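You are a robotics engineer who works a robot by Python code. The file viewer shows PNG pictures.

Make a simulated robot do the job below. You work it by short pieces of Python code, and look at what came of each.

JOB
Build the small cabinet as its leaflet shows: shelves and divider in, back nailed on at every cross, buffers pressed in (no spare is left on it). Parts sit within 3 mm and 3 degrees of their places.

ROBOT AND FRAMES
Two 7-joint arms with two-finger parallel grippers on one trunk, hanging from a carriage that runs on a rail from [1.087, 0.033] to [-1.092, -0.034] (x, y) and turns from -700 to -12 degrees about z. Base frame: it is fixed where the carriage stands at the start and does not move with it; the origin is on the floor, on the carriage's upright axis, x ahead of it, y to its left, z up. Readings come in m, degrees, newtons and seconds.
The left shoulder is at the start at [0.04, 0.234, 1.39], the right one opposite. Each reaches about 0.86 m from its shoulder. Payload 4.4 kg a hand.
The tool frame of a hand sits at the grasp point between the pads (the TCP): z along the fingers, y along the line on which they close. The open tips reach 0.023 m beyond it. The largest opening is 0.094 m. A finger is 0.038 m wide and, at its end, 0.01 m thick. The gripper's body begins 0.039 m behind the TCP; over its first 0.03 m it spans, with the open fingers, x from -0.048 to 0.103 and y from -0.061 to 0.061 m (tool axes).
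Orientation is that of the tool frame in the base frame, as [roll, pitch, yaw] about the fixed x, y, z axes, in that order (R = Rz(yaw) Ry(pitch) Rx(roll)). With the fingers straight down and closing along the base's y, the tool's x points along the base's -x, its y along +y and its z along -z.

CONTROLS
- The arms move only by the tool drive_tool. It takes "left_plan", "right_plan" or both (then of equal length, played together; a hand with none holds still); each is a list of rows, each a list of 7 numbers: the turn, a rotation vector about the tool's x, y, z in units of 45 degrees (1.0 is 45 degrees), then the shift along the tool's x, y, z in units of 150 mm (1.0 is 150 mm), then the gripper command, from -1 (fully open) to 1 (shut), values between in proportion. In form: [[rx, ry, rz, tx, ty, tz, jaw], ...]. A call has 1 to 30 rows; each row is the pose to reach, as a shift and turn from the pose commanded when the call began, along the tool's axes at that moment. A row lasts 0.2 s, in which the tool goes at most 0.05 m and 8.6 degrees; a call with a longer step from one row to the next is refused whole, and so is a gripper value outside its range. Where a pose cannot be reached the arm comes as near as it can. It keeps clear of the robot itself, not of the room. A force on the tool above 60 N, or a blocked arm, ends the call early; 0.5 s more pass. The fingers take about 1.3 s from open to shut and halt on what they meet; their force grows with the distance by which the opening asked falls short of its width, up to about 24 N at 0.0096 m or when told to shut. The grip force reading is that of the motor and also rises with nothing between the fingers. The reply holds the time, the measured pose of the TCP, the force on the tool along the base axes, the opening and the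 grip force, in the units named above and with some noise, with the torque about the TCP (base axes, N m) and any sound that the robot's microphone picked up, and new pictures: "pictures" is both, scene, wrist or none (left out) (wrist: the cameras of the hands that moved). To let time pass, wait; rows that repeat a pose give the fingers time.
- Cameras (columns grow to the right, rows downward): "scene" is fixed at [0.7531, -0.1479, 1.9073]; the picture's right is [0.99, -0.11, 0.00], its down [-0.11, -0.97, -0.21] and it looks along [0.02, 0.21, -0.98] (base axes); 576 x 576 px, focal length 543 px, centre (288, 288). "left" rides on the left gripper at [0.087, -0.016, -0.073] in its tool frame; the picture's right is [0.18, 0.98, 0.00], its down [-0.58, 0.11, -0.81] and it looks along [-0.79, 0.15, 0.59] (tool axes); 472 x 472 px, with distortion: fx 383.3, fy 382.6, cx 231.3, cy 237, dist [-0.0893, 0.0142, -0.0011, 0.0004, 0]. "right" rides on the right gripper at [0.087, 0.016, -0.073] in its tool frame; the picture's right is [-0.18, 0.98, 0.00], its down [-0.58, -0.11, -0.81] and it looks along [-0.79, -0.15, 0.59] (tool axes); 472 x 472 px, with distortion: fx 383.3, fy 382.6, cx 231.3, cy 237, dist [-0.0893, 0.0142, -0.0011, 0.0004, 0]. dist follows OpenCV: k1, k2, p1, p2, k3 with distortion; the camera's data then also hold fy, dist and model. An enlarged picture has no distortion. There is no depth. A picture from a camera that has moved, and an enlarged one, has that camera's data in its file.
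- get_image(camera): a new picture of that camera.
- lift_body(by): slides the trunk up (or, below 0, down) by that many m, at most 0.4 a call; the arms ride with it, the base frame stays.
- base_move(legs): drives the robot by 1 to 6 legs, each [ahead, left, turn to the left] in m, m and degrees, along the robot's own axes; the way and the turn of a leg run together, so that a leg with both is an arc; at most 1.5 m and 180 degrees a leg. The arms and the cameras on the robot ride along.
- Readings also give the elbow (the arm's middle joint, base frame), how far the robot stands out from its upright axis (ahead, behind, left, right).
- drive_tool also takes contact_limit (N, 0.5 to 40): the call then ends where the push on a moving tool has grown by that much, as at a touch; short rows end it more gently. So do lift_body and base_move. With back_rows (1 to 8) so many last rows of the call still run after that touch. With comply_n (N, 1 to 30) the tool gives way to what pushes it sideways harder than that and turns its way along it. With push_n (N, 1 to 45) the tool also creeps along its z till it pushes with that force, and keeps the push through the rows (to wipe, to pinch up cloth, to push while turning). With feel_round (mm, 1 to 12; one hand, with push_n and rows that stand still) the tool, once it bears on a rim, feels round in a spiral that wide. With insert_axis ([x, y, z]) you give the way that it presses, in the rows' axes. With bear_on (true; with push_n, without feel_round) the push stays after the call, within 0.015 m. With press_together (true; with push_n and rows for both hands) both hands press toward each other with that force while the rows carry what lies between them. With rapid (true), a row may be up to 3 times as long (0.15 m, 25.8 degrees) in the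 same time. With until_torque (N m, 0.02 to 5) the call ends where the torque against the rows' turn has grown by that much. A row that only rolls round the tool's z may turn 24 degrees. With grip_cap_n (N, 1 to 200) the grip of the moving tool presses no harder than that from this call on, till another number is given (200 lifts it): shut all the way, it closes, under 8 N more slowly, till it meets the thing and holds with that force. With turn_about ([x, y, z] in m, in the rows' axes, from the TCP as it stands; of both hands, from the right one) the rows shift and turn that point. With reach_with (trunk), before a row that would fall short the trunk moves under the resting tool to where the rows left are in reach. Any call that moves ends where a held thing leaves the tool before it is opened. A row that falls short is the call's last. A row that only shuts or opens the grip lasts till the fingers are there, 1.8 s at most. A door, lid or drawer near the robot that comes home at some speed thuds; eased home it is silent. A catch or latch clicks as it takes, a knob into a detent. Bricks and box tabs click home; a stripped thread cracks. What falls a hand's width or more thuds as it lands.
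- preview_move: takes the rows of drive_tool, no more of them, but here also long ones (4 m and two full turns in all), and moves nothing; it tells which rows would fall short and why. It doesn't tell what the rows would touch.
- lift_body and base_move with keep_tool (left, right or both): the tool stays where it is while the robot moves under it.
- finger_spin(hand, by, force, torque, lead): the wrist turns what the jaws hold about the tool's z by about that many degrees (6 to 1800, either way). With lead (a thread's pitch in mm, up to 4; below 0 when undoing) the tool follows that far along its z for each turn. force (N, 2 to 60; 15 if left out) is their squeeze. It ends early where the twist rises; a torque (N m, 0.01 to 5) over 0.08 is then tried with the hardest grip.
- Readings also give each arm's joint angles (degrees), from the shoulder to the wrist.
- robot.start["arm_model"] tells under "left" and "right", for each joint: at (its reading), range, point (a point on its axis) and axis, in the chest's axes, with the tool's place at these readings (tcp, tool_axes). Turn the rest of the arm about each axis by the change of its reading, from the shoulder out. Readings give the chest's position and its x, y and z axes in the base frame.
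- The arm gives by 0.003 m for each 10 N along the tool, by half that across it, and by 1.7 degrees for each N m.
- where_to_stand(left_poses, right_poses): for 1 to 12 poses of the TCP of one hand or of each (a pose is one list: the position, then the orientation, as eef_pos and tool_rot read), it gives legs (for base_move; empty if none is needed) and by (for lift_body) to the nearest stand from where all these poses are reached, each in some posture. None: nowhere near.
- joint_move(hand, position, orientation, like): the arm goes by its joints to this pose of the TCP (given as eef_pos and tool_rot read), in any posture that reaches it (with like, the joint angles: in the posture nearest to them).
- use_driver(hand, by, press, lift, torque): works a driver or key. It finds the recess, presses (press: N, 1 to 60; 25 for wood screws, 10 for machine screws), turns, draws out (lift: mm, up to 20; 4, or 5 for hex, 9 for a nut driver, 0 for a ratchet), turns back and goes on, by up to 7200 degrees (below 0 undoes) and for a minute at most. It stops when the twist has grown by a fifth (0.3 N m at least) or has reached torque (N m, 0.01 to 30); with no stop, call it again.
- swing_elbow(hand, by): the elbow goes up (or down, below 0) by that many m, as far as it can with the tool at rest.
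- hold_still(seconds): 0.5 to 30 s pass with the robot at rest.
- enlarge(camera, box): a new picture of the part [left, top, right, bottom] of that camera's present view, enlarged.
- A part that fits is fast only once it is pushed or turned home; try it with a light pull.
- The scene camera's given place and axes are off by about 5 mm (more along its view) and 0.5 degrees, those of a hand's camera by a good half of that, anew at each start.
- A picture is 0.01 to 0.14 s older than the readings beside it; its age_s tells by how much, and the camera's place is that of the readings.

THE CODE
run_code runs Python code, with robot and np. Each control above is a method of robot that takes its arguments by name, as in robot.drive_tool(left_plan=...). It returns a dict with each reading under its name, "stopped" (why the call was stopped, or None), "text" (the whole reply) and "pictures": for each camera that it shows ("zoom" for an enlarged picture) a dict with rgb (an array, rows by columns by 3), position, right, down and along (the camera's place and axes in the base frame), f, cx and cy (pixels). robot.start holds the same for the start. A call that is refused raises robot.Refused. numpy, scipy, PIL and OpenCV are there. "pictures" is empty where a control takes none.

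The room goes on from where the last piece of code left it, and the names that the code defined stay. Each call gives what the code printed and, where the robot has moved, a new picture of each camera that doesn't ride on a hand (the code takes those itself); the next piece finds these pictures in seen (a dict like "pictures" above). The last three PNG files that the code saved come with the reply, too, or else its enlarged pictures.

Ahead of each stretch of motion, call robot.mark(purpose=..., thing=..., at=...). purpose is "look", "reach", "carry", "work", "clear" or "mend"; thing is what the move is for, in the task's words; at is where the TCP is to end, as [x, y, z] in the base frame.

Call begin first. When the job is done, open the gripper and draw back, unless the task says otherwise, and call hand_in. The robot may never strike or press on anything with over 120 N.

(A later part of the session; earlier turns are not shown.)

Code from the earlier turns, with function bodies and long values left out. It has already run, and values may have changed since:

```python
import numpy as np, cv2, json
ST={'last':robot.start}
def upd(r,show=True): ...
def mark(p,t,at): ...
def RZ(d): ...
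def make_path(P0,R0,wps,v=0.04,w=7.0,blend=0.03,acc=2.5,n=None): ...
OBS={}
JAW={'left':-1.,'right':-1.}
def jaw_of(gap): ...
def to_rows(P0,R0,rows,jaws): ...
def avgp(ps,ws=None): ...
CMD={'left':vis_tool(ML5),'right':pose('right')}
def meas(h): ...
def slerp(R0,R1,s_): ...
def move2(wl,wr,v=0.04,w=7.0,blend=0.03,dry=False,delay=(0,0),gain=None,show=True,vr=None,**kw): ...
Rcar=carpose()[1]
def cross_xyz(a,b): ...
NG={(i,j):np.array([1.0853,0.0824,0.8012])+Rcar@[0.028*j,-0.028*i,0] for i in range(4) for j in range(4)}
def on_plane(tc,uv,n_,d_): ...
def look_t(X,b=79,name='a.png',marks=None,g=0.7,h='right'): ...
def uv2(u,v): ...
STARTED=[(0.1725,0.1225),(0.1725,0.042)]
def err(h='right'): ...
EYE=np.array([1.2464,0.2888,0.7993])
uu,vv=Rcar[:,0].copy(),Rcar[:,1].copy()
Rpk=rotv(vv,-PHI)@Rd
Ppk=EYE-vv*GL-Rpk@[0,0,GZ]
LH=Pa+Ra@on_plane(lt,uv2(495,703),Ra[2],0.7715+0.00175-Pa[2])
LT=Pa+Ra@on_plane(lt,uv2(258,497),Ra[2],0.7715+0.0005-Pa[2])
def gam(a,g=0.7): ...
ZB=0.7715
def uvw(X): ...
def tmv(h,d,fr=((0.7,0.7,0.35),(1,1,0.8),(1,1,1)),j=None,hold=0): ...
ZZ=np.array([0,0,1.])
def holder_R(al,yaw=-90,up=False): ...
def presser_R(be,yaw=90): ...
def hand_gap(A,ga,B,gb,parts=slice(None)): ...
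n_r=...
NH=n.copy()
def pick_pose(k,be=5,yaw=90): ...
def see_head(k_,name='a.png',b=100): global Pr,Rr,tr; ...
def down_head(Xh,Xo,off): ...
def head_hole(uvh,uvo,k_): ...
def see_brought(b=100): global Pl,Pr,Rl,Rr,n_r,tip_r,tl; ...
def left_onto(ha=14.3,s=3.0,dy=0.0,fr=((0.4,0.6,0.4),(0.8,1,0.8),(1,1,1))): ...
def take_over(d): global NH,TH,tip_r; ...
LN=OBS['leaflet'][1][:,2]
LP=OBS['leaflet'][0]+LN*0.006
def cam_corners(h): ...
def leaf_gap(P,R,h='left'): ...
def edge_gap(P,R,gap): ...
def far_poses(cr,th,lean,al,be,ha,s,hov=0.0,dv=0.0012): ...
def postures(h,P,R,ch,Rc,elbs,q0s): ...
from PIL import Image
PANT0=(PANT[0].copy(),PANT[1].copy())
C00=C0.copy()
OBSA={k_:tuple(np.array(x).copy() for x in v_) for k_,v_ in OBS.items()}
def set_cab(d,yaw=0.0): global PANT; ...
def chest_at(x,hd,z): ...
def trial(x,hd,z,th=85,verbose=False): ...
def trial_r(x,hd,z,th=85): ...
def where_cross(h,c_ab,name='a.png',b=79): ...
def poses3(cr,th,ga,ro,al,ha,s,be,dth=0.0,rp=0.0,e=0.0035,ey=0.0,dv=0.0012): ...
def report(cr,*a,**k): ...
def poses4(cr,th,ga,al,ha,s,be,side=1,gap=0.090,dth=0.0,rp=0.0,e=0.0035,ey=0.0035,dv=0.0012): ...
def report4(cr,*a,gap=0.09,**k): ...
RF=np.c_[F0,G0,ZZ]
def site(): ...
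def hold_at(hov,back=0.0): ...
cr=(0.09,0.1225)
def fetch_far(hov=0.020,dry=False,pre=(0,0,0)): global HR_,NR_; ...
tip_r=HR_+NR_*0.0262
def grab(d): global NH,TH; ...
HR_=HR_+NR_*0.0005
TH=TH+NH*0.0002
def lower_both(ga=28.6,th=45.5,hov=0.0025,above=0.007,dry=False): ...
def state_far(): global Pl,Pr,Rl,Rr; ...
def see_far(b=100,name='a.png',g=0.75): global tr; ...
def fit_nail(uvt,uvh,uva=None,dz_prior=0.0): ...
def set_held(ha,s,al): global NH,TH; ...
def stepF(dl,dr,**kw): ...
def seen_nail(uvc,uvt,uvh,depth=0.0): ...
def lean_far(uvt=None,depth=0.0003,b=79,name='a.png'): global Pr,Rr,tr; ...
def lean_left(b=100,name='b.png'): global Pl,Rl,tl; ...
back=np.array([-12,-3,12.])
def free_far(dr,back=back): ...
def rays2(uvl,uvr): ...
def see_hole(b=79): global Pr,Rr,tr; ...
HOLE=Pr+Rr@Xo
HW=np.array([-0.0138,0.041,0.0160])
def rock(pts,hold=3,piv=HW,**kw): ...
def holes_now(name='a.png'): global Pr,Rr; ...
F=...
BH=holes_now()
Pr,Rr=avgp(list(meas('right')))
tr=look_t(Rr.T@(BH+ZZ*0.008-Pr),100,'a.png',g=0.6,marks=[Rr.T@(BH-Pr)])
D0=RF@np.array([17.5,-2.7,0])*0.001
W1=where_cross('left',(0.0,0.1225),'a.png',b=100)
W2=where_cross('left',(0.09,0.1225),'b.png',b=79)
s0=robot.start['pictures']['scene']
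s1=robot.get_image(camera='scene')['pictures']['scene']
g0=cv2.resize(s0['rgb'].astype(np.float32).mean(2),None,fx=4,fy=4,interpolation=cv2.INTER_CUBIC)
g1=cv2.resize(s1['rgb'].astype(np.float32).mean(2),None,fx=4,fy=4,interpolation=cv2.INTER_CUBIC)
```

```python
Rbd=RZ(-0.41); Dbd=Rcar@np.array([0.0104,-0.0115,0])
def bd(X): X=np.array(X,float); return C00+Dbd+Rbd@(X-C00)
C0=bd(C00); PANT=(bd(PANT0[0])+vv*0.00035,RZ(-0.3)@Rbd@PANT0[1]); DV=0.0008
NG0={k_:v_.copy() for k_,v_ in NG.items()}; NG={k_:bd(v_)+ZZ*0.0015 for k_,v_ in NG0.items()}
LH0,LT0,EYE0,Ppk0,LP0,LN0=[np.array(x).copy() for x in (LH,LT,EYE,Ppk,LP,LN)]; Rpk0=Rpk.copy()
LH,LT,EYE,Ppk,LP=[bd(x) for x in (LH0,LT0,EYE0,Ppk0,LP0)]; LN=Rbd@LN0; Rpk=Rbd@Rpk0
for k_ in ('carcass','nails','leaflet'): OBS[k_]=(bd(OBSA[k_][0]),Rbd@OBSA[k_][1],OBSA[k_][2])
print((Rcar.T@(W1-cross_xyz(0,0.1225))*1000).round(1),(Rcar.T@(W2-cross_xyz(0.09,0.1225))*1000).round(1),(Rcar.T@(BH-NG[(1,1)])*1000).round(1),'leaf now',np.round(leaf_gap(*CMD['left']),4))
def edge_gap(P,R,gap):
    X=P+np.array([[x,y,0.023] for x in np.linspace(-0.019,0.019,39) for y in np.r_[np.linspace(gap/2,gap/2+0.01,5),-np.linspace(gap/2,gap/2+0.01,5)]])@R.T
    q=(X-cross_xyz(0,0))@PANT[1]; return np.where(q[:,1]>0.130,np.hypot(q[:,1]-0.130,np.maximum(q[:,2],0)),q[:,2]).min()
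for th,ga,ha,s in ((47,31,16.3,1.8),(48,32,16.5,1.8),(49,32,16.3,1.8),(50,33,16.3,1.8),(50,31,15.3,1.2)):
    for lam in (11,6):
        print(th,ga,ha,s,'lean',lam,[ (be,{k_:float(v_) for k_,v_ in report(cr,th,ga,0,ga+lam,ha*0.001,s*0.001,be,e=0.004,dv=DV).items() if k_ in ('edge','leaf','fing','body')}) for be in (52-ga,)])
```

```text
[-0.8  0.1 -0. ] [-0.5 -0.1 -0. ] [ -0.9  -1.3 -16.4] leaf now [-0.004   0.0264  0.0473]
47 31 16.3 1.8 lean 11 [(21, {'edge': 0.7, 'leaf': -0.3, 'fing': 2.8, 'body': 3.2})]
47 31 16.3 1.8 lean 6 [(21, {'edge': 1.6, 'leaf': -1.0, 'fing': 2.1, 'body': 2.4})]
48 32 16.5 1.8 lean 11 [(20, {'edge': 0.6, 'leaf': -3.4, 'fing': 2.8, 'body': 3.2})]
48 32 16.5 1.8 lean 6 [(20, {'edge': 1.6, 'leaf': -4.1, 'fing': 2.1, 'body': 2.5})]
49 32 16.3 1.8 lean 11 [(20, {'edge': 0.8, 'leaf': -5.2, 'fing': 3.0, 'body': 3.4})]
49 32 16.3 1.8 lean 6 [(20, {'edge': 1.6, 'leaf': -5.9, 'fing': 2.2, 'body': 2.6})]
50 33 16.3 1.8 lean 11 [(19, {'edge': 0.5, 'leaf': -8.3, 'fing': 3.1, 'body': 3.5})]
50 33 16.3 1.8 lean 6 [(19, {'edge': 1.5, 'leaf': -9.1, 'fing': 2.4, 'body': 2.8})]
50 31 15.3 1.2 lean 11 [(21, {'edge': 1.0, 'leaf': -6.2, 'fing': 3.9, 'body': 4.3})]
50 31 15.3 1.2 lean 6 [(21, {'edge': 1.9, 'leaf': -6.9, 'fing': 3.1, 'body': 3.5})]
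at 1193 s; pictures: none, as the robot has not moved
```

```python
TH_=47; GA=31; AL=42; BR=12; HA=0.0163; S_=0.002; BP=20.5
F0=RZ(-TH_)@uu; G0=np.cross(ZZ,F0); RF=np.c_[F0,G0,ZZ]; M_=Rcar.T@RF
Rhold=holder_R(GA,-90-TH_); Rfetch=presser_R(AL-GA+BR,90-TH_); Rpress=presser_R(BP,90-TH_); PP=np.array([-0.015,0,0.023])
k=(1,1); Pk,Rk_=pick_pose(k,BR,90-TH_); Pw,Rw=hold_at(0.024,0.010); print(np.round(leaf_gap(Pw,Rw),4))
Pl,Rl=CMD['left']; Pr,Rr=CMD['right']
wl=[(Pl-vv*0.010+ZZ*0.006,Rl,jaw_of(0.014)),(Pw,Rw)]
wr=[(Pr+ZZ*0.03,Rr,JAW['right']),(Pk+ZZ*0.028,Rk_,jaw_of(0.018)),(Pk+ZZ*0.014,Rk_)]
rows=make_path(*CMD['right'],wr,0.022,5,0.008); print([round(min((x[0]+x[1]@[s_*0.019,0,0.023])[2] for s_ in (1,-1))*1000-802.7) for x in rows],[uvw(x[0])[:2].round(0).tolist() for x in rows])
mark('reach','nail',Pk)
r=move2(wl+[wl[-1]],wr+[wr[-1]],v=0.01,vr=0.022,w=5,blend=0.008,gain=0,show=False,pictures='none'); print(r['stopped'],r['right_joint angles'],r['left_contact_force'],(err('left')*1000).round(1))
see_head(k)
```

```text
[0.0056 0.0401 0.0552]
[-12, 0, 15, 17, 18, 18, 17, 8, 4] [[333.0, -74.0], [333.0, -74.0], [329.0, -74.0], [319.0, -76.0], [309.0, -78.0], [299.0, -79.0], [289.0, -80.0], [288.0, -81.0], [288.0, -81.0]]
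None [37.7, 56.9, -115.0, 77.9, 66.6, -10.7, -34.4] [-0.1, -0.3, 0.8] [ 1.  -0.  -0.2]
head in tool [-11.9  -1.1  32.3] expected [-11.9  -1.1  32.3] dia None err [-1.3  1.2  1.6]
at 1195 s; pictures: scene, a.png
```

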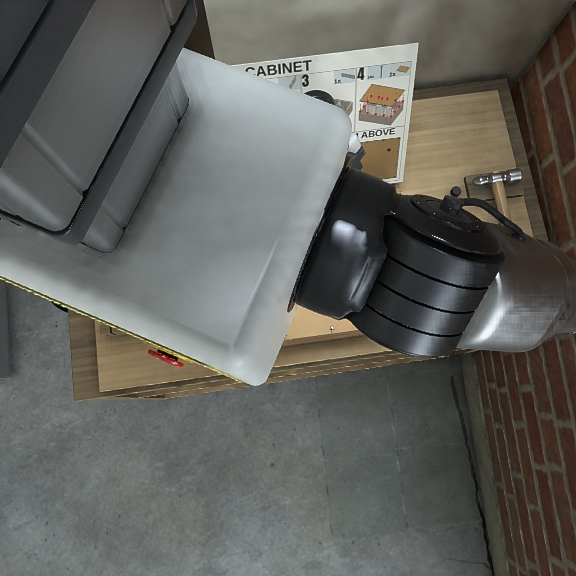

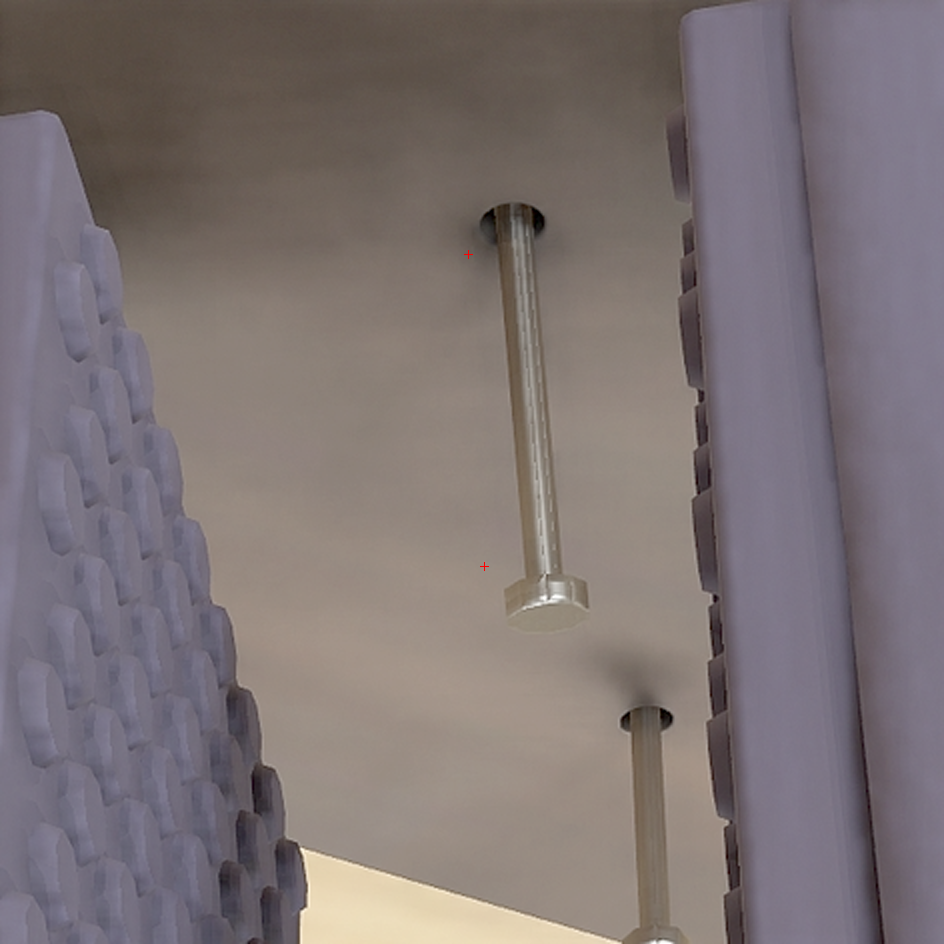

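```python
for z in (0.7845,0.7855,0.7865):
    a=on_plane(tr,uv2(512,222),Rr[2],z-Pr[2]); b=on_plane(tr,uv2(647,720),Rr[2],z-Pr[2]); print(z,round(np.linalg.norm(a-b)*1000,2))
NG[k][2]=0.8024
Xh,Xo,off=head_hole((547,616),(512,222),k)
X=down_head(Xh,Xo,off)
```

```text
0.7845 40.14
0.7855 39.73
0.7865 39.32
head [-16.2   0.7  33.5] hole [-8.9  0.7 49.1] head off the hole [-2.8  2.7  0. ]
move [-0.8  1.4 14. ]
F [0.3, -0.5, -0.5] gap 0.018 err [-0.5  1.8  1.6] 
head in tool [-11.7  -3.2  18.7] expected [-11.7  -3.2  18.7] dia None err [-0.5  1.8  1.6]
at 1196 s; pictures: scene, a.png
```

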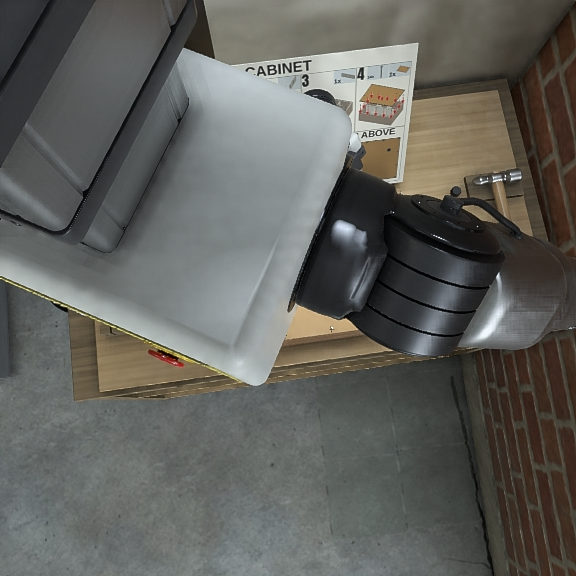

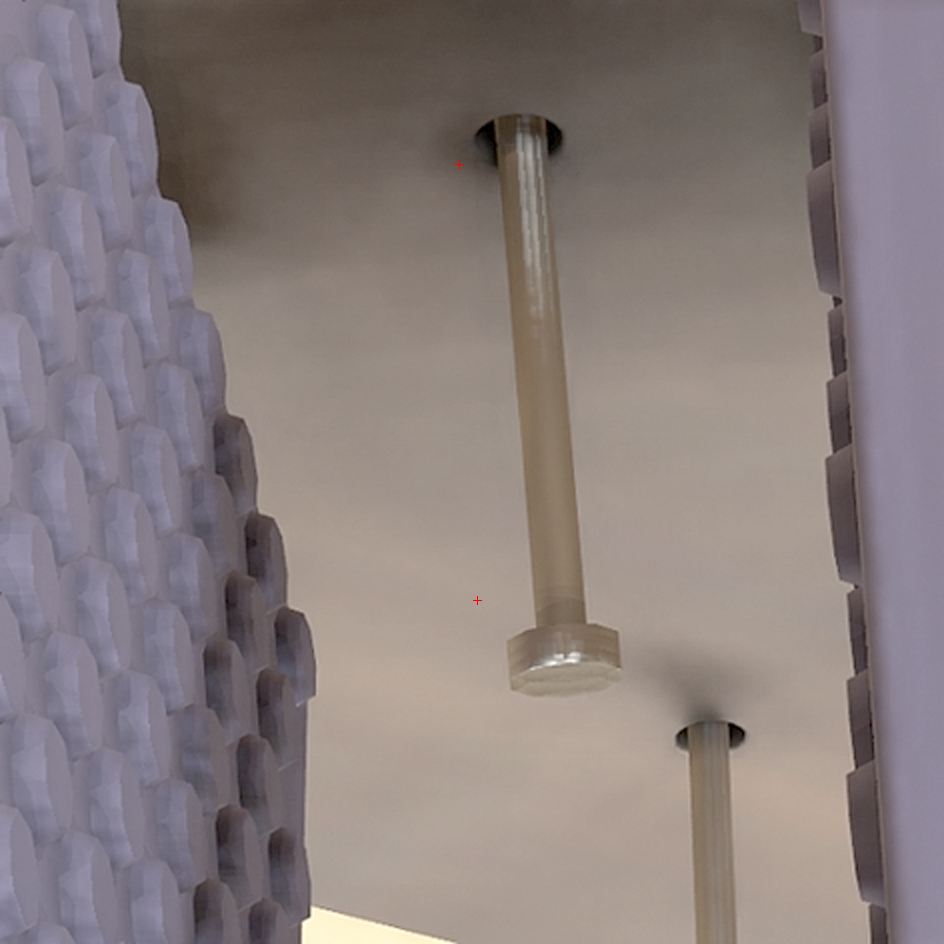

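```python
def plane_by(uva,uvb,L=0.0396):
    zs=np.array([0.784,0.788]); ds=[np.linalg.norm(on_plane(tr,uv2(*uva),Rr[2],z-Pr[2])-on_plane(tr,uv2(*uvb),Rr[2],z-Pr[2])) for z in zs]; return float(zs[0]+(L-ds[0])/(ds[1]-ds[0])*0.004)
zb=plane_by((519,137),(710,736)); print(round(zb,4))
Xh,Xo,off=head_hole((566,678),(519,137),k)
NG[k][2]=zb+0.0165; Xh2,Xo2,off2=head_hole((566,678),(519,137),k)
```

```text
0.7859
head [-16.8  -1.4  19.7] hole [-9.4 -1.4 35.2] head off the hole [-2.9  2.8  0. ]
head [-16.8  -1.3  19.7] hole [-9.4 -1.4 35.2] head off the hole [-2.9  2.8  0. ]
at 1196 s; pictures: none, as the robot has not moved
```

```python
fetch_far(hov=0.024,pre=(-0.7,-1.0,-0.3))
```

```text
shut 0.0023 24.3 [-0.1, 0.3, 0.2]
lowest tip over the right column 0.936 gap to left 0.0096
sim 17 rows q [ 40.  49. -99. 106.  39. -37.   0.] elb [ 1.175 -0.044  1.282] err 0.0 0.0 margin 28.0 j 3 {'nails': (0.046, 'cam')}
17 None 0.0023 [0.4, 0.1, -0.5] err [0.1 0.5 0.3]
tip-cross [-0.4  0.3 23.6] tip in left [-15.3  -1.9  39.5] ha 14.8 s -8.1 al 41.5 err l [ 0.   1.1 -0.2]
marks [[561.0, -308.0], [508.0, 206.0], [435.0, 807.0]]
at 1201 s; pictures: scene, a.png
```

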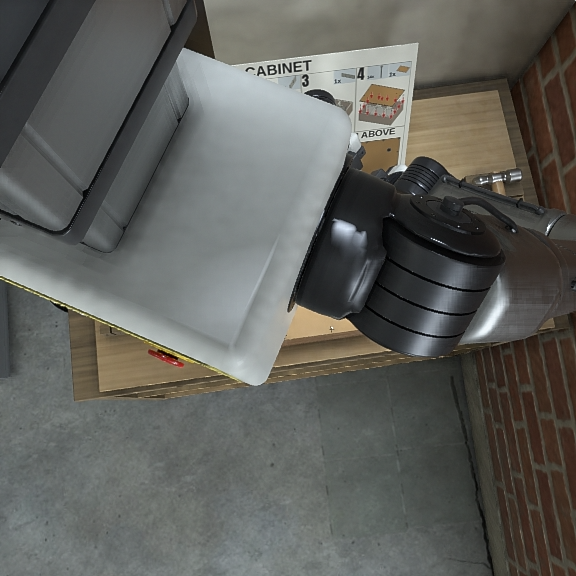

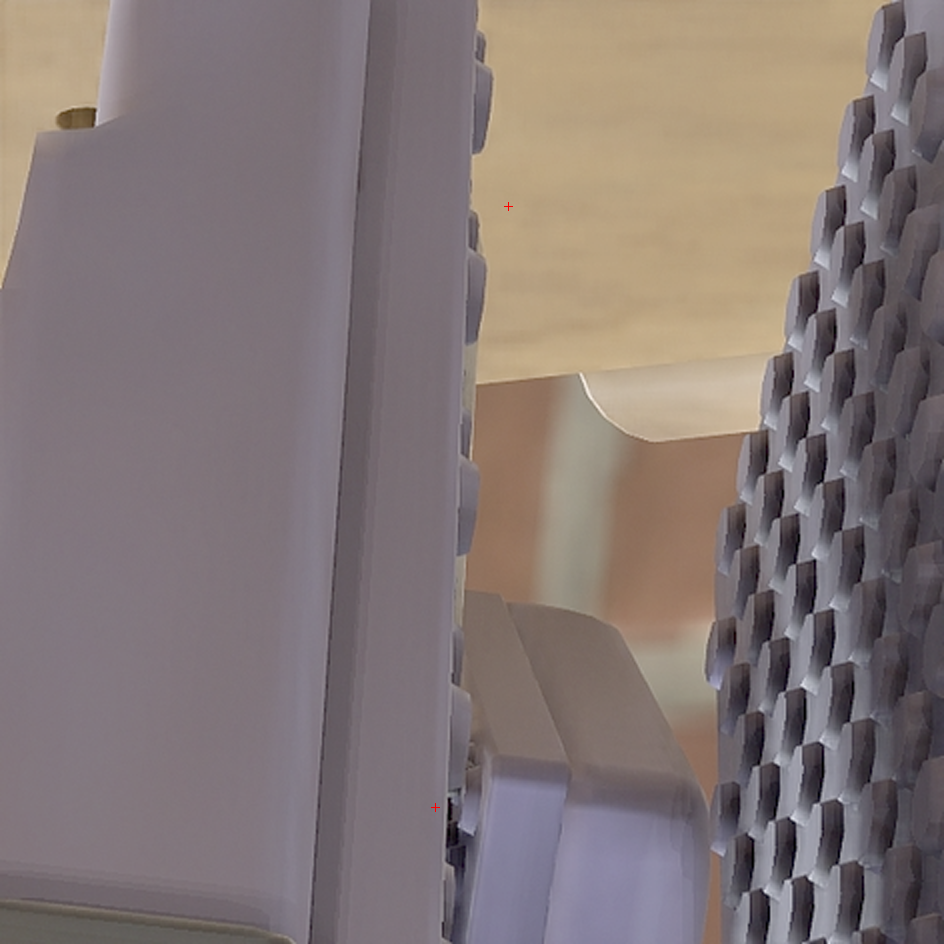

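```python
def left_onto(ha=16.3,s=2.0,dy=0.0,gap=0.016,fr=((0.4,0.7,0.4),(0.8,1,0.8),(1,1,1))):
    Pl,Rl=avgp(list(meas('left'))); Pr,Rr=avgp(list(meas('right'))); Tl=Rl.T@(Pr+Rr@tip_r-Pl); nl=Rl.T@Rr@n_r; f=np.array([-nl[2],0,nl[0]])
    d=(Tl-nl*ha*0.001+f*s*0.001-np.array([-0.019,0,0.023]))*1000; d[1]=(Tl[1]-nl[1]*0.02)*1000+dy; print('move',d.round(1))
    mark('reach','nail',CMD['left'][0]+Rl@d*0.001); r=tmv('left',d,fr=fr,hold=2,j=jaw_of(gap)); print(r.get('right_mean force')); see_brought()
left_onto(16.3,0.8,-1.0)
```

```text
move [-7.7 -2.8  4.8]
F [0.06, -0.28, 0.24] gap 0.0158 err [0.8 0.5 0.5] 
[-0.02, -0.11, -0.08]
tip-cross [ 0.9  0.2 23.5] tip in left [-9.1  2.5 34.5] ha 15.2 s -0.3 al 41.7 err l [0.8 0.5 0.5]
marks [[554.0, -362.0], [514.0, 190.0], [433.0, 820.0]]
at 1203 s; pictures: scene, a.png
```

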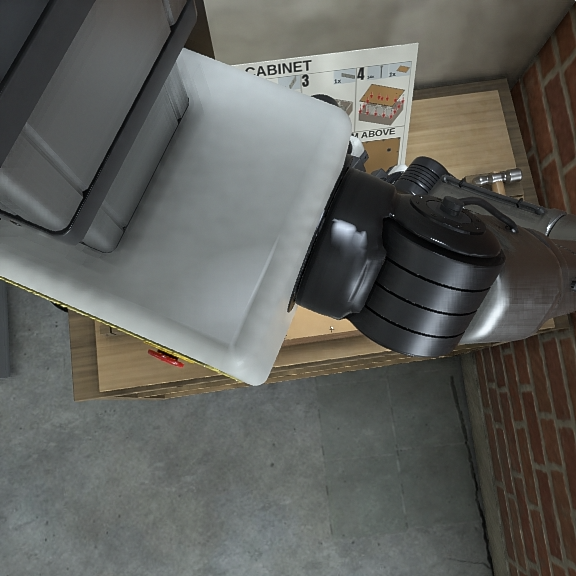

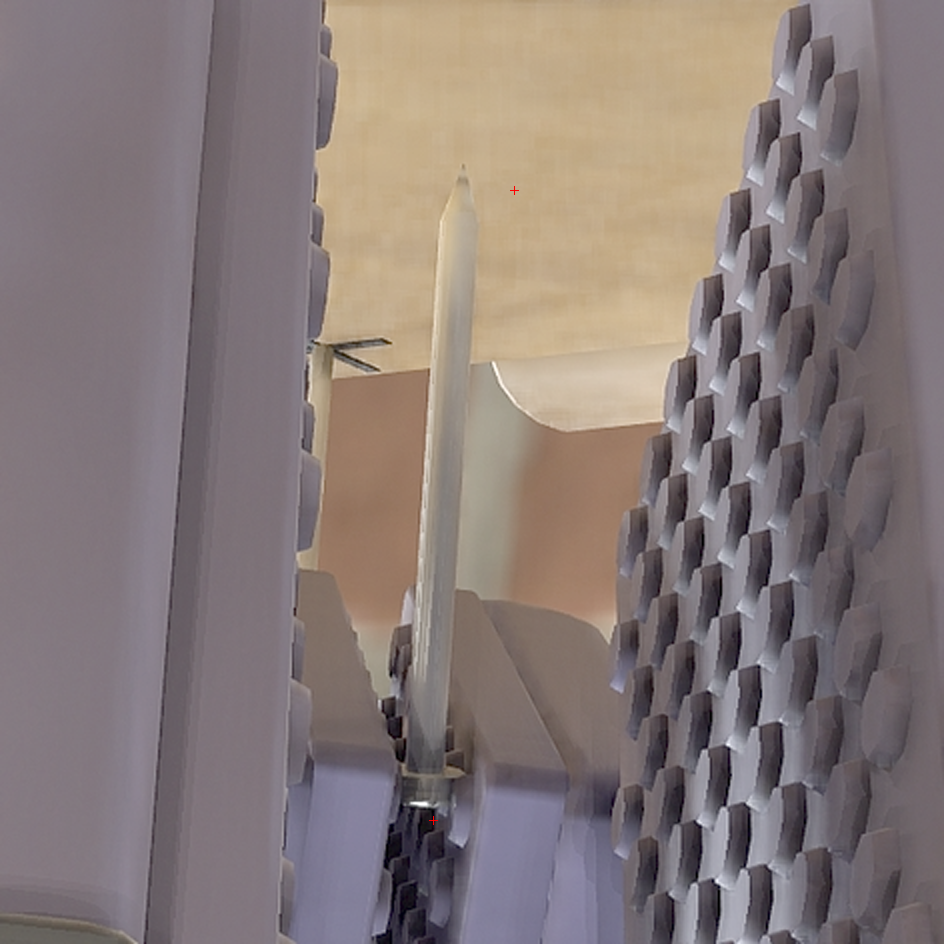

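```python
HR_=HR_+np.array([-0.0007,0,0.0007])
grab((-1.9,1.0,0.9))
```

```text
0.0005 24.1 [0.73, 0.34, 0.11] [-0.3, -0.4, -0.1]
tip-cross [-0.   0.6 23.2] tip in left [-5.8  1.4 33.2] ha 16.4 s 3.1 al 41.7 err l [0.4 0.2 0.8]
marks [[556.0, -357.0], [511.0, 186.0], [430.0, 831.0]]
at 1204 s; pictures: scene, a.png
```

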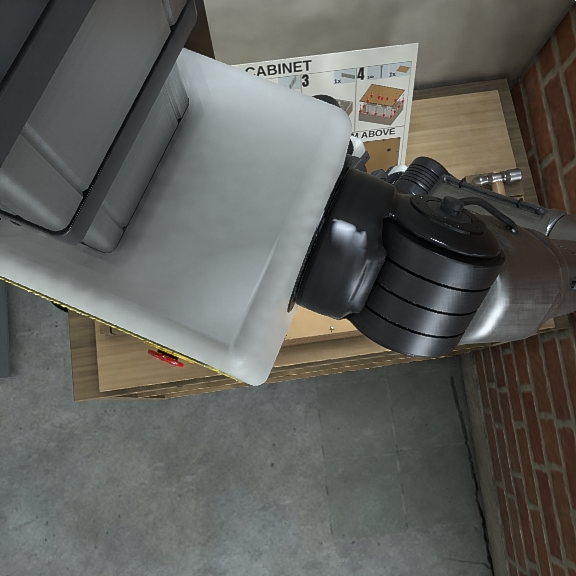

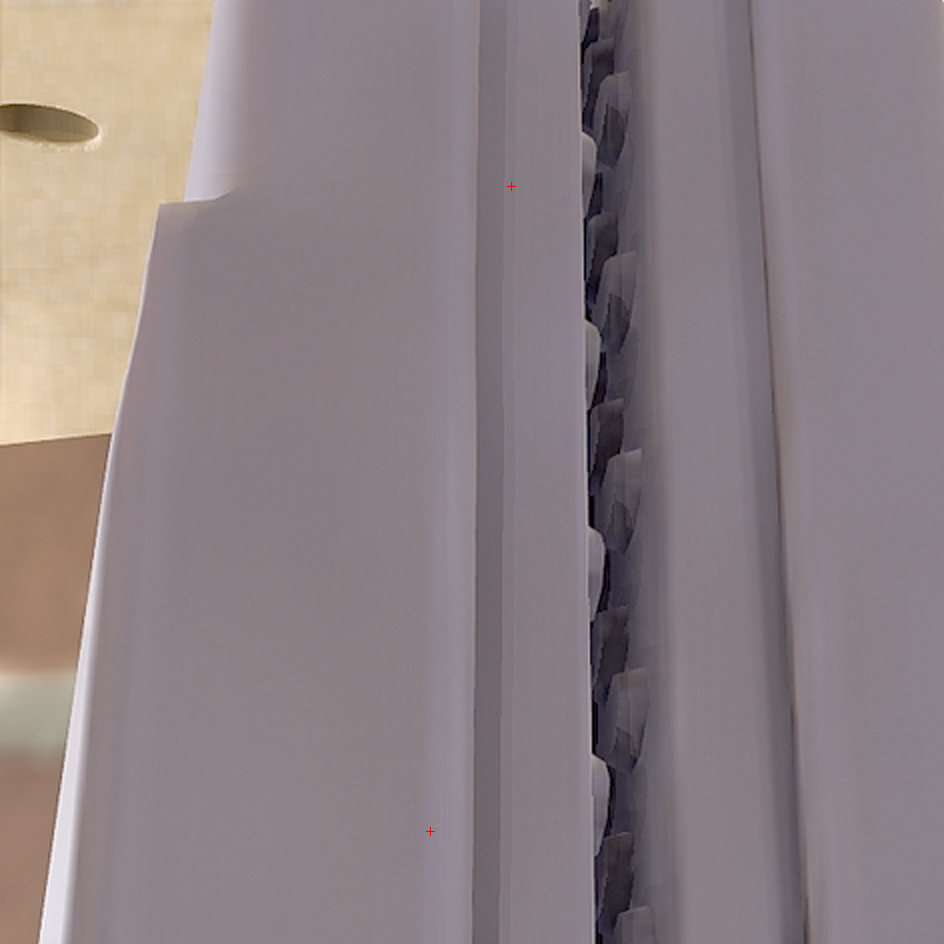

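```python
BP=21.5; Rpress=presser_R(BP,90-TH_)
def lower_both(ga=GA,hov=0.003,above=0.005,dry=False):
    Rh=holder_R(ga,-90-TH_); Pl,Rl=CMD['left']; Pr,Rr=CMD['right']; El=Rl@err('left'); Er=Rr@err('right')
    Pe=site()+ZZ*hov-Rh@TH; n=Rh@NH; H=site()+ZZ*hov-n*0.0262; Pp=H-Rpress@(PP+[-0.001,0,above])
    print('lean',np.degrees(np.arccos(-n[2])).round(1),'edge when down',round(edge_gap(Pe-ZZ*hov,Rh,0.002)*1000,1),'leaf',np.round(leaf_gap(Pe-ZZ*hov,Rh),4))
    N=9; t=np.array([0,0.08,0.25,0.5,0.75,0.92,1,1,1]); up=-(Rr@NR_); Pe=Pe-El*0.7; Pp=Pp-Er*0.7
    a=[(Pl+(Pe-Pl)*x,slerp(Rl,Rh,x)) for x in t]; lift_=up*(above+0.003)+F0*0.001; w=np.array([0.5,1,1,1,1,1,1,1,1])
    b=[(Pr+lift_*y+(Pp-Pr-lift_)*x,slerp(Rr,Rpress,x)) for x,y in zip(t,w)]
    print('gaps',[round(hand_gap((x[0]+El,x[1]),0.001,(y[0]+Er,y[1]),0.02)*1000,1) for x,y in zip(a,b)])
    if dry: return
    j=jaw_of(0.020); mark('carry','nail',Pe)
    r=robot.drive_tool(right_plan=[[0,0,0,0,0,0,j]],pictures='none'); upd(r,False)
    r=robot.drive_tool(left_plan=to_rows(Pl,Rl,a,[1.0]*N),right_plan=to_rows(Pr,Rr,b,[j]*N),pictures='none'); upd(r,False); CMD['left']=a[-1]; CMD['right']=b[-1]; JAW['right']=j
    print(r['stopped'],r['left_finger_gap'],r['left_grasp_force'],r['right_finger_gap'],r.get('left_mean force'),r.get('right_mean force')); see_far(79)
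lower_both()
```

```text
lean 10.7 edge when down 0.1 leaf [0.0004 0.0349 0.05  ]
gaps [4.2, 7.2, 7.1, 7.0, 6.8, 6.7, 6.7, 6.7, 6.7]
None 0.0005 23.8 0.0202 [0.35, -0.15, -0.16] [0.02, -0.26, 0.07]
FGZ: tip [0.2 1.2 4.4] head [ 5.1  1.3 30.2] finger [ 6.2 -0.1 34.1] head in right [-14.5  -1.3  27. ]
marks [[478.0, 99.0], [436.0, 231.0], [467.0, 899.0]]
at 1207 s; pictures: scene, a.png
```

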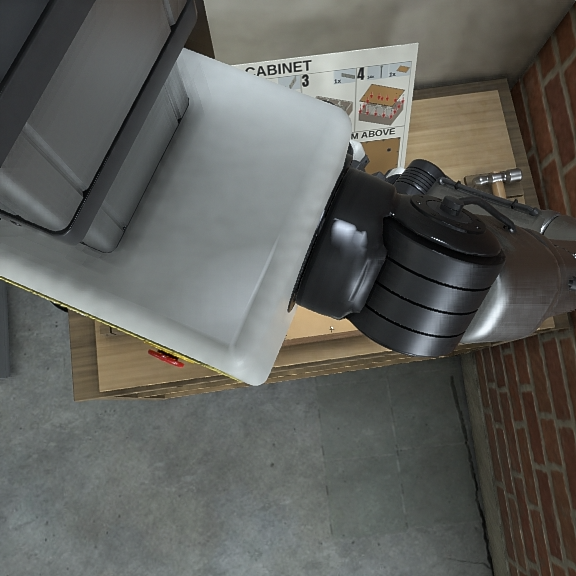

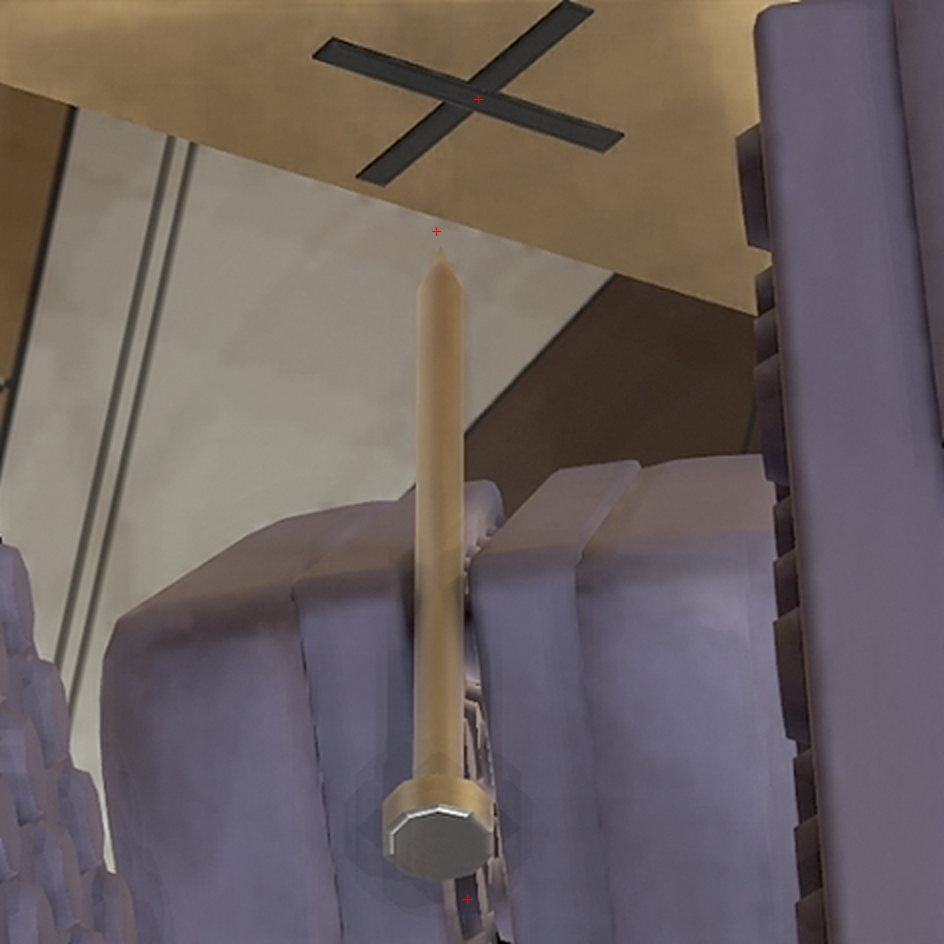

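```python
set_held(16.5,1.85,49.0)
c,T,Hd=state_far(); print('edge',round(edge_gap(Pl+c-T,Rl,0.002)*1000,1))
mark('carry','nail',Pl+c-T)
F=stepF([(0.6,-0.5,-1.2),(1.0,-0.8,-3.0),(1.0,-0.8,-4.5),(1.0,-0.8,-5.3)],[(1.2,0.6,-1.2),(2.2,1.0,-3.0),(2.4,1.1,-4.3),(2.4,1.1,-5.0)],hold=3)
see_far(79)
```

```text
FGZ: tip [-0.6  1.2  4.9] head [ 7.6  1.3 29.8] finger [ 6.2 -0.1 34.1] head in right [-12.1  -1.3  26.5]
edge -0.8
FL [-1.1  0.4  4.2] FR [ 0.2 -0.1 -0.2] gaps 0.0005 0.0202 grip 24.3  []
FGZ: tip [ 1.1  0.8 -0.2] head [ 9.2  0.9 24.7] finger [ 8.7  0.7 28.1] head in right [-13.3  -0.1  26. ]
marks [[490.0, 199.0], [447.0, 192.0], [464.0, 797.0]]
at 1209 s; pictures: scene, a.png
```

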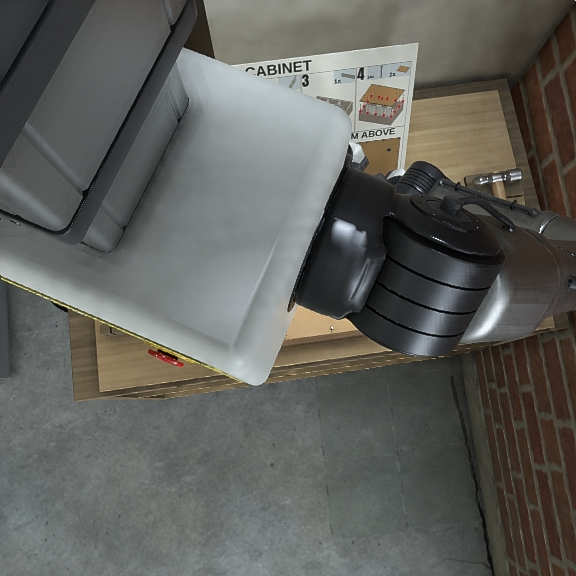

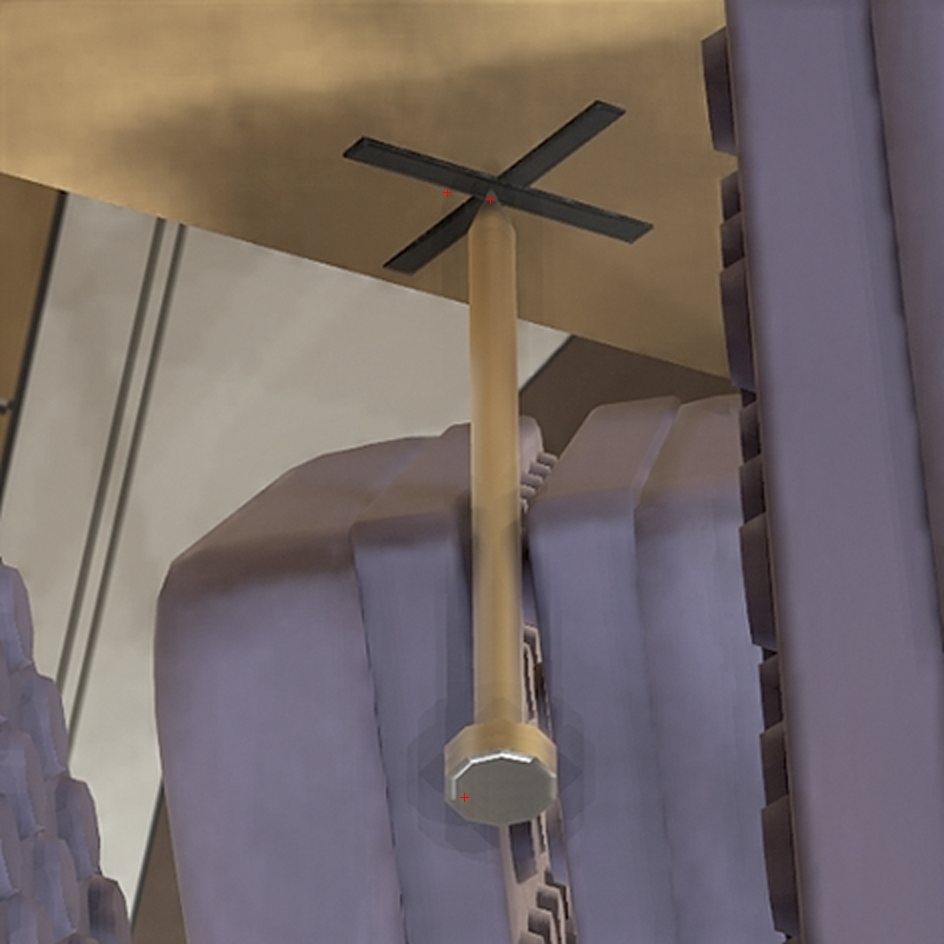

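```python
import time, inspect, linecache
ks=sorted([int(k[4:]) for k in linecache.cache if k.startswith('code') and k[4:].isdigit()])
see_far(79); lean_left(100)
from PIL import Image
im=robot.get_image(camera='scene')['pictures']['scene']['rgb']; Image.fromarray(im).resize((1152,1152),Image.LANCZOS).save('c.png')
print(STARTED)
```

```text
FGZ: tip [ 1.1  0.8 -0.2] head [ 9.2  0.9 24.7] finger [ 8.7  0.7 28.1] head in right [-13.3  -0.1  26. ]
marks [[490.0, 199.0], [447.0, 192.0], [464.0, 797.0]]
left marks [[509.0, 159.0], [441.0, 809.0], [460.0, 628.0]]
[(0.1725, 0.1225), (0.1725, 0.042), (0.1725, -0.042), (0.1725, -0.1225), (0.09, -0.1225), (0.0, -0.1225), (-0.09, -0.1225), (-0.1725, -0.1225), (-0.1725, -0.042), (-0.1725, 0.1225), (-0.1725, 0.042)]
at 1209 s; pictures: a.png, b.png, c.png
```

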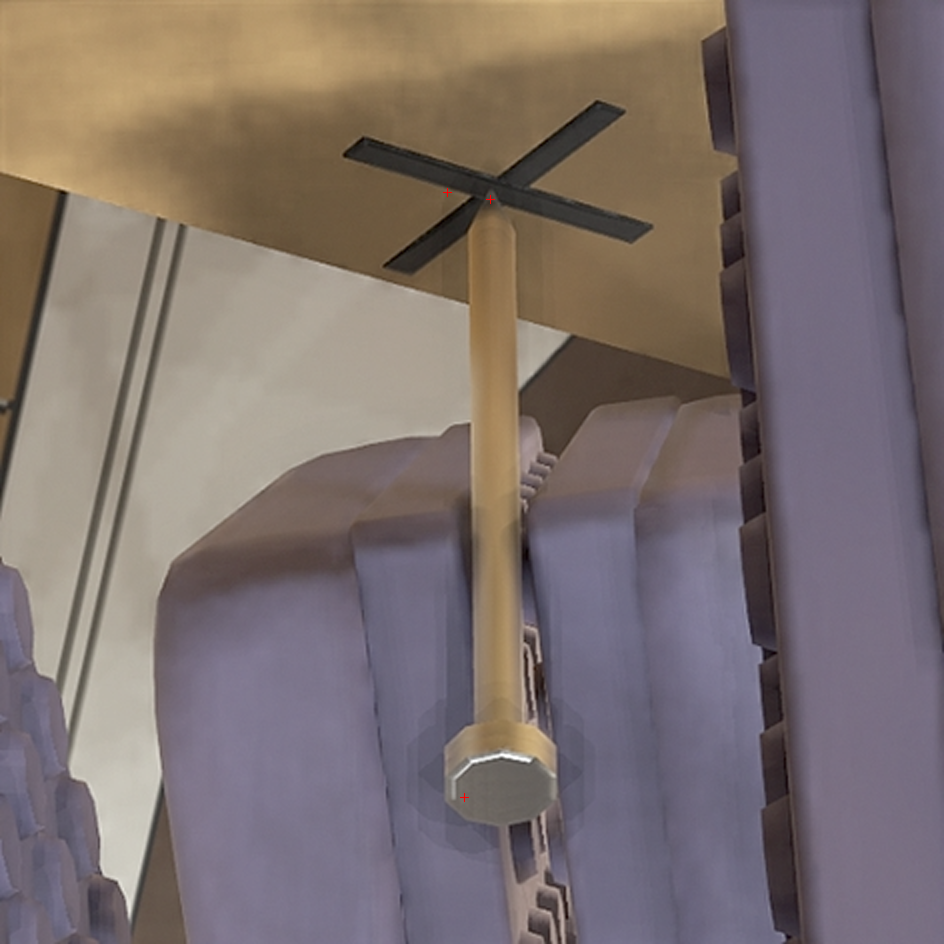

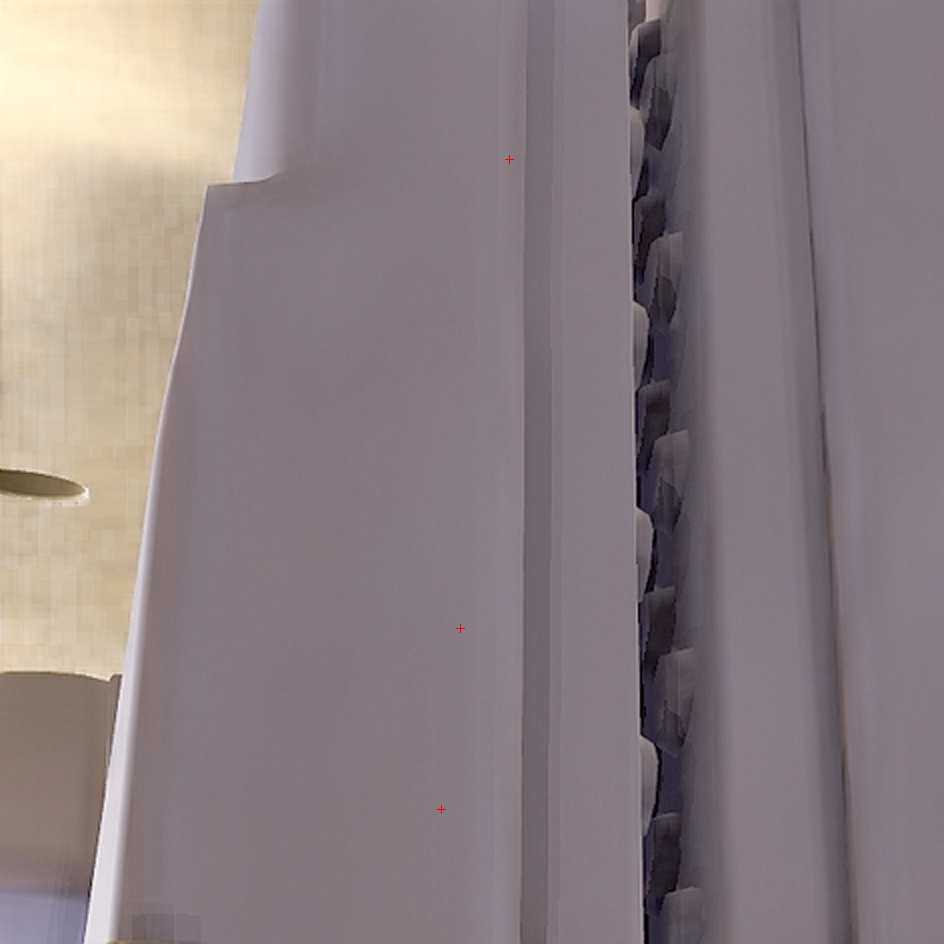

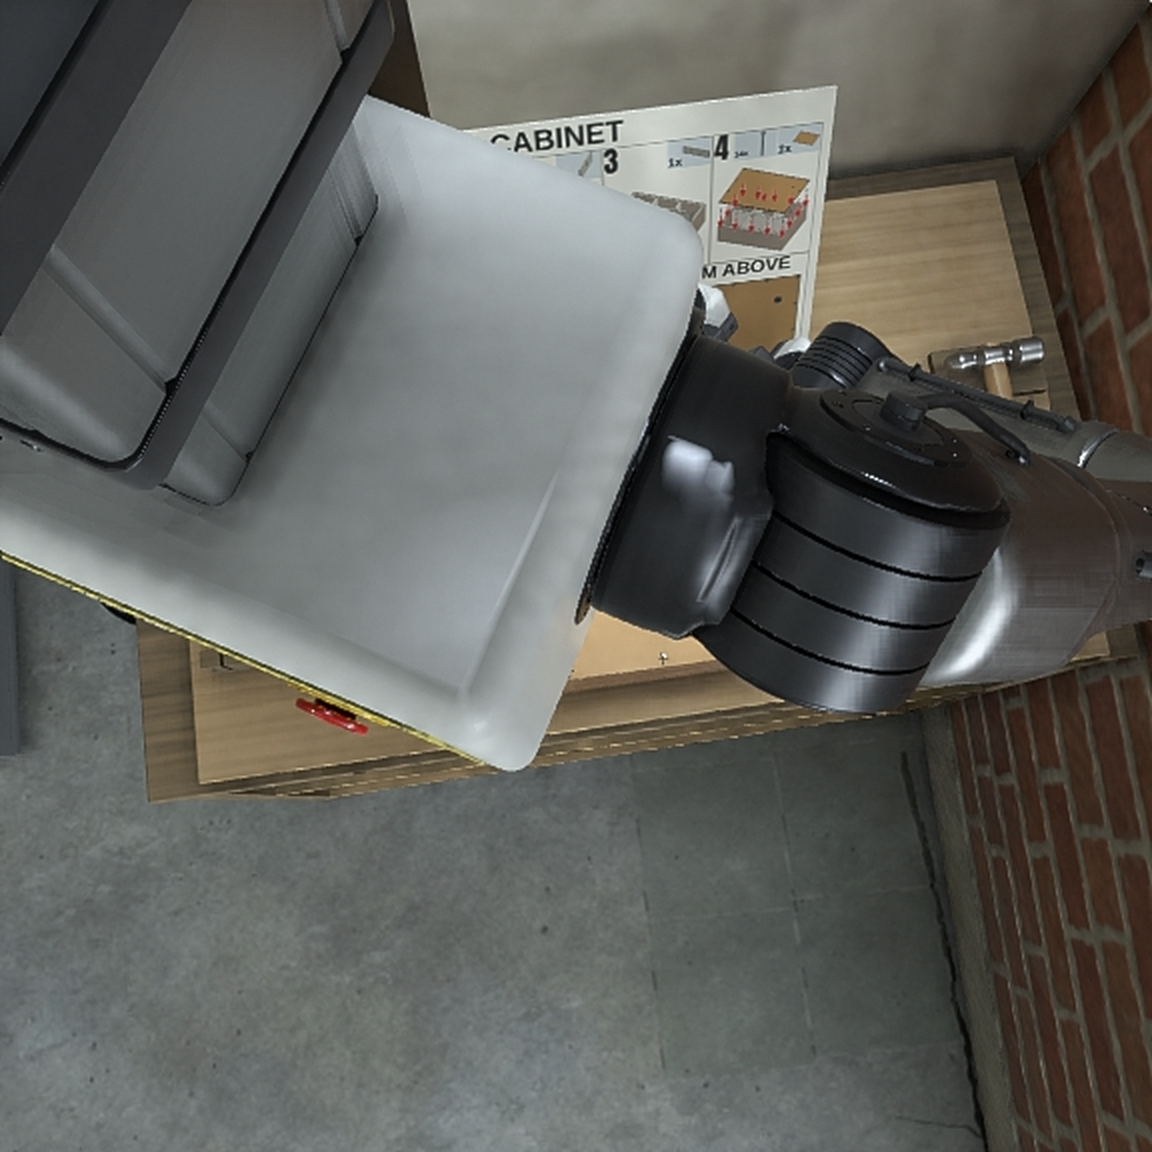

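```python
Cw,Tw,Hw=seen_nail((498,187),(490,190),(502,790),0.0003)
import re
idx=[k for k in ks if 'STARTED.append' in ''.join(linecache.cache['code%d'%k][2])]
print(idx)
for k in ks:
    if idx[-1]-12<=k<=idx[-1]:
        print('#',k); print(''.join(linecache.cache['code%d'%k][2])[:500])
print(back, HW, HOLE)
```

```text
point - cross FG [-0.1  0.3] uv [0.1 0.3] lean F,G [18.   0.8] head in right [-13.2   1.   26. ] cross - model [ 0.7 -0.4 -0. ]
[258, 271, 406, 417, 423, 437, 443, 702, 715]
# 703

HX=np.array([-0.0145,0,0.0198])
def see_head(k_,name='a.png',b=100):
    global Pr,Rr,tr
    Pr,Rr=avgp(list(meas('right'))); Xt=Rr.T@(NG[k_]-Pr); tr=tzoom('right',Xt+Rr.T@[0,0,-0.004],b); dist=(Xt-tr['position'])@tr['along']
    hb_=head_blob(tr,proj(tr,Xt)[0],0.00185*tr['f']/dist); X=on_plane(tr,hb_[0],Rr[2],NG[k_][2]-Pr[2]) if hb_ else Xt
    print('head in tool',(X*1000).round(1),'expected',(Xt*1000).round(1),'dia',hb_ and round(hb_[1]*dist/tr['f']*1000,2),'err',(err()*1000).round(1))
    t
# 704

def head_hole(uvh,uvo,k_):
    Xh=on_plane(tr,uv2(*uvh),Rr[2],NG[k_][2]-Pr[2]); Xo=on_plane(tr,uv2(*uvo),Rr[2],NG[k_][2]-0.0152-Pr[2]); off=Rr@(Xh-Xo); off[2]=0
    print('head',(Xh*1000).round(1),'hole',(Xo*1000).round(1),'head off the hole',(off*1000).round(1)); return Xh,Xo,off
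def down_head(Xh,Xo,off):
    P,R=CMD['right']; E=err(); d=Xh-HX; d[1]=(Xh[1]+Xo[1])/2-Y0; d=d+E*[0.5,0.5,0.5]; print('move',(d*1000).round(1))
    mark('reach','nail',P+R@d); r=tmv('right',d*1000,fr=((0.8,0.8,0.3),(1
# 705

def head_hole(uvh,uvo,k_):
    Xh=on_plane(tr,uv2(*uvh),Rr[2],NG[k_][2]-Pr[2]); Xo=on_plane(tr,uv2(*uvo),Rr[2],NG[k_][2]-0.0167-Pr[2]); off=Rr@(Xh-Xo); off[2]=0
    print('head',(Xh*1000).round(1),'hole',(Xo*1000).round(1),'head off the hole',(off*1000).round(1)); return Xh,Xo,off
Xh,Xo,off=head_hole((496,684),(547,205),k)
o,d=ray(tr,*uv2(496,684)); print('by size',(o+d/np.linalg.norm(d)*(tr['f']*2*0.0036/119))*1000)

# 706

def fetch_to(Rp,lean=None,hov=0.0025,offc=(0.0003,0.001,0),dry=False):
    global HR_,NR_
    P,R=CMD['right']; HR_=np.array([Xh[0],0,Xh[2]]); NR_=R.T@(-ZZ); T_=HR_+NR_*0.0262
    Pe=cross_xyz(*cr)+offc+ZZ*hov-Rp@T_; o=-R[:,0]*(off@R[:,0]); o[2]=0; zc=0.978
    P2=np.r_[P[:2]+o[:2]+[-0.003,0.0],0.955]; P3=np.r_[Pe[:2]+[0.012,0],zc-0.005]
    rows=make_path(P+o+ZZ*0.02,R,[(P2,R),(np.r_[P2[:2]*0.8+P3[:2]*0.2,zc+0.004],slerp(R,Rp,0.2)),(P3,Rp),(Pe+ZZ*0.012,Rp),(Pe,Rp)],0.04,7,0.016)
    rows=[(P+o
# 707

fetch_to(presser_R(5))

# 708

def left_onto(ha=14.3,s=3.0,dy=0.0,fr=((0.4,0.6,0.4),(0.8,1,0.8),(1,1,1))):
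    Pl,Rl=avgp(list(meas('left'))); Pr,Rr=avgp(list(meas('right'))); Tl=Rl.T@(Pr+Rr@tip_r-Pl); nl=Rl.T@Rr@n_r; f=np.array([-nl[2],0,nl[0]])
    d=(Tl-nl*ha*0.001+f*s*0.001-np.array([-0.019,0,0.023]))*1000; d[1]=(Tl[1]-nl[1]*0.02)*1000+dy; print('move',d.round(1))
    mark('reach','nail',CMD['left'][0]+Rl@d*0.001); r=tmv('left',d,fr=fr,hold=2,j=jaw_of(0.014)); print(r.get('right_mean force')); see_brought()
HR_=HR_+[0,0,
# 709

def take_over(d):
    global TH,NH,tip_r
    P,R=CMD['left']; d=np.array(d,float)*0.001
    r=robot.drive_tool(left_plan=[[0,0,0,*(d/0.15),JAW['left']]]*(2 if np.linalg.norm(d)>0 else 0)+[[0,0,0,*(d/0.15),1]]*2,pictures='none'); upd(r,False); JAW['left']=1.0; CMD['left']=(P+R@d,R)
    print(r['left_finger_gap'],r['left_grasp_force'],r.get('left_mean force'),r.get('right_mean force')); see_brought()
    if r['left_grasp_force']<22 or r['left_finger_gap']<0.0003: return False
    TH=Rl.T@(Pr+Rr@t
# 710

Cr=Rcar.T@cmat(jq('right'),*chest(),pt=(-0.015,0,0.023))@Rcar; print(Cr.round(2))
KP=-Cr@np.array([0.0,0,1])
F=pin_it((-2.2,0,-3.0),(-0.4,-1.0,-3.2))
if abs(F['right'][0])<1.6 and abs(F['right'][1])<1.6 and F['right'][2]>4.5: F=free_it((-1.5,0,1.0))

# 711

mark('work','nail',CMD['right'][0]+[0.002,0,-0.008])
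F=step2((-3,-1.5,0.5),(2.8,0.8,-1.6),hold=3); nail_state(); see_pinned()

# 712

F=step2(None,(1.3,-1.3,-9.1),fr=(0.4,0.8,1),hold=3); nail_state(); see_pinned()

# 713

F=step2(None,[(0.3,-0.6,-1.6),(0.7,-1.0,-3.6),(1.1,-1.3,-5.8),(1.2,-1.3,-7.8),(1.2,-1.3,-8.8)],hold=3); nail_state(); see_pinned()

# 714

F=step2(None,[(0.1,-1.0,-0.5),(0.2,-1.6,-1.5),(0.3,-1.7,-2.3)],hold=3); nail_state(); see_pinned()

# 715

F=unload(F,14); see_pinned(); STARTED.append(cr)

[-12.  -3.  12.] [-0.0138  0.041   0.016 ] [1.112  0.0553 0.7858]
at 1209 s; pictures: none, as the robot has not moved
```

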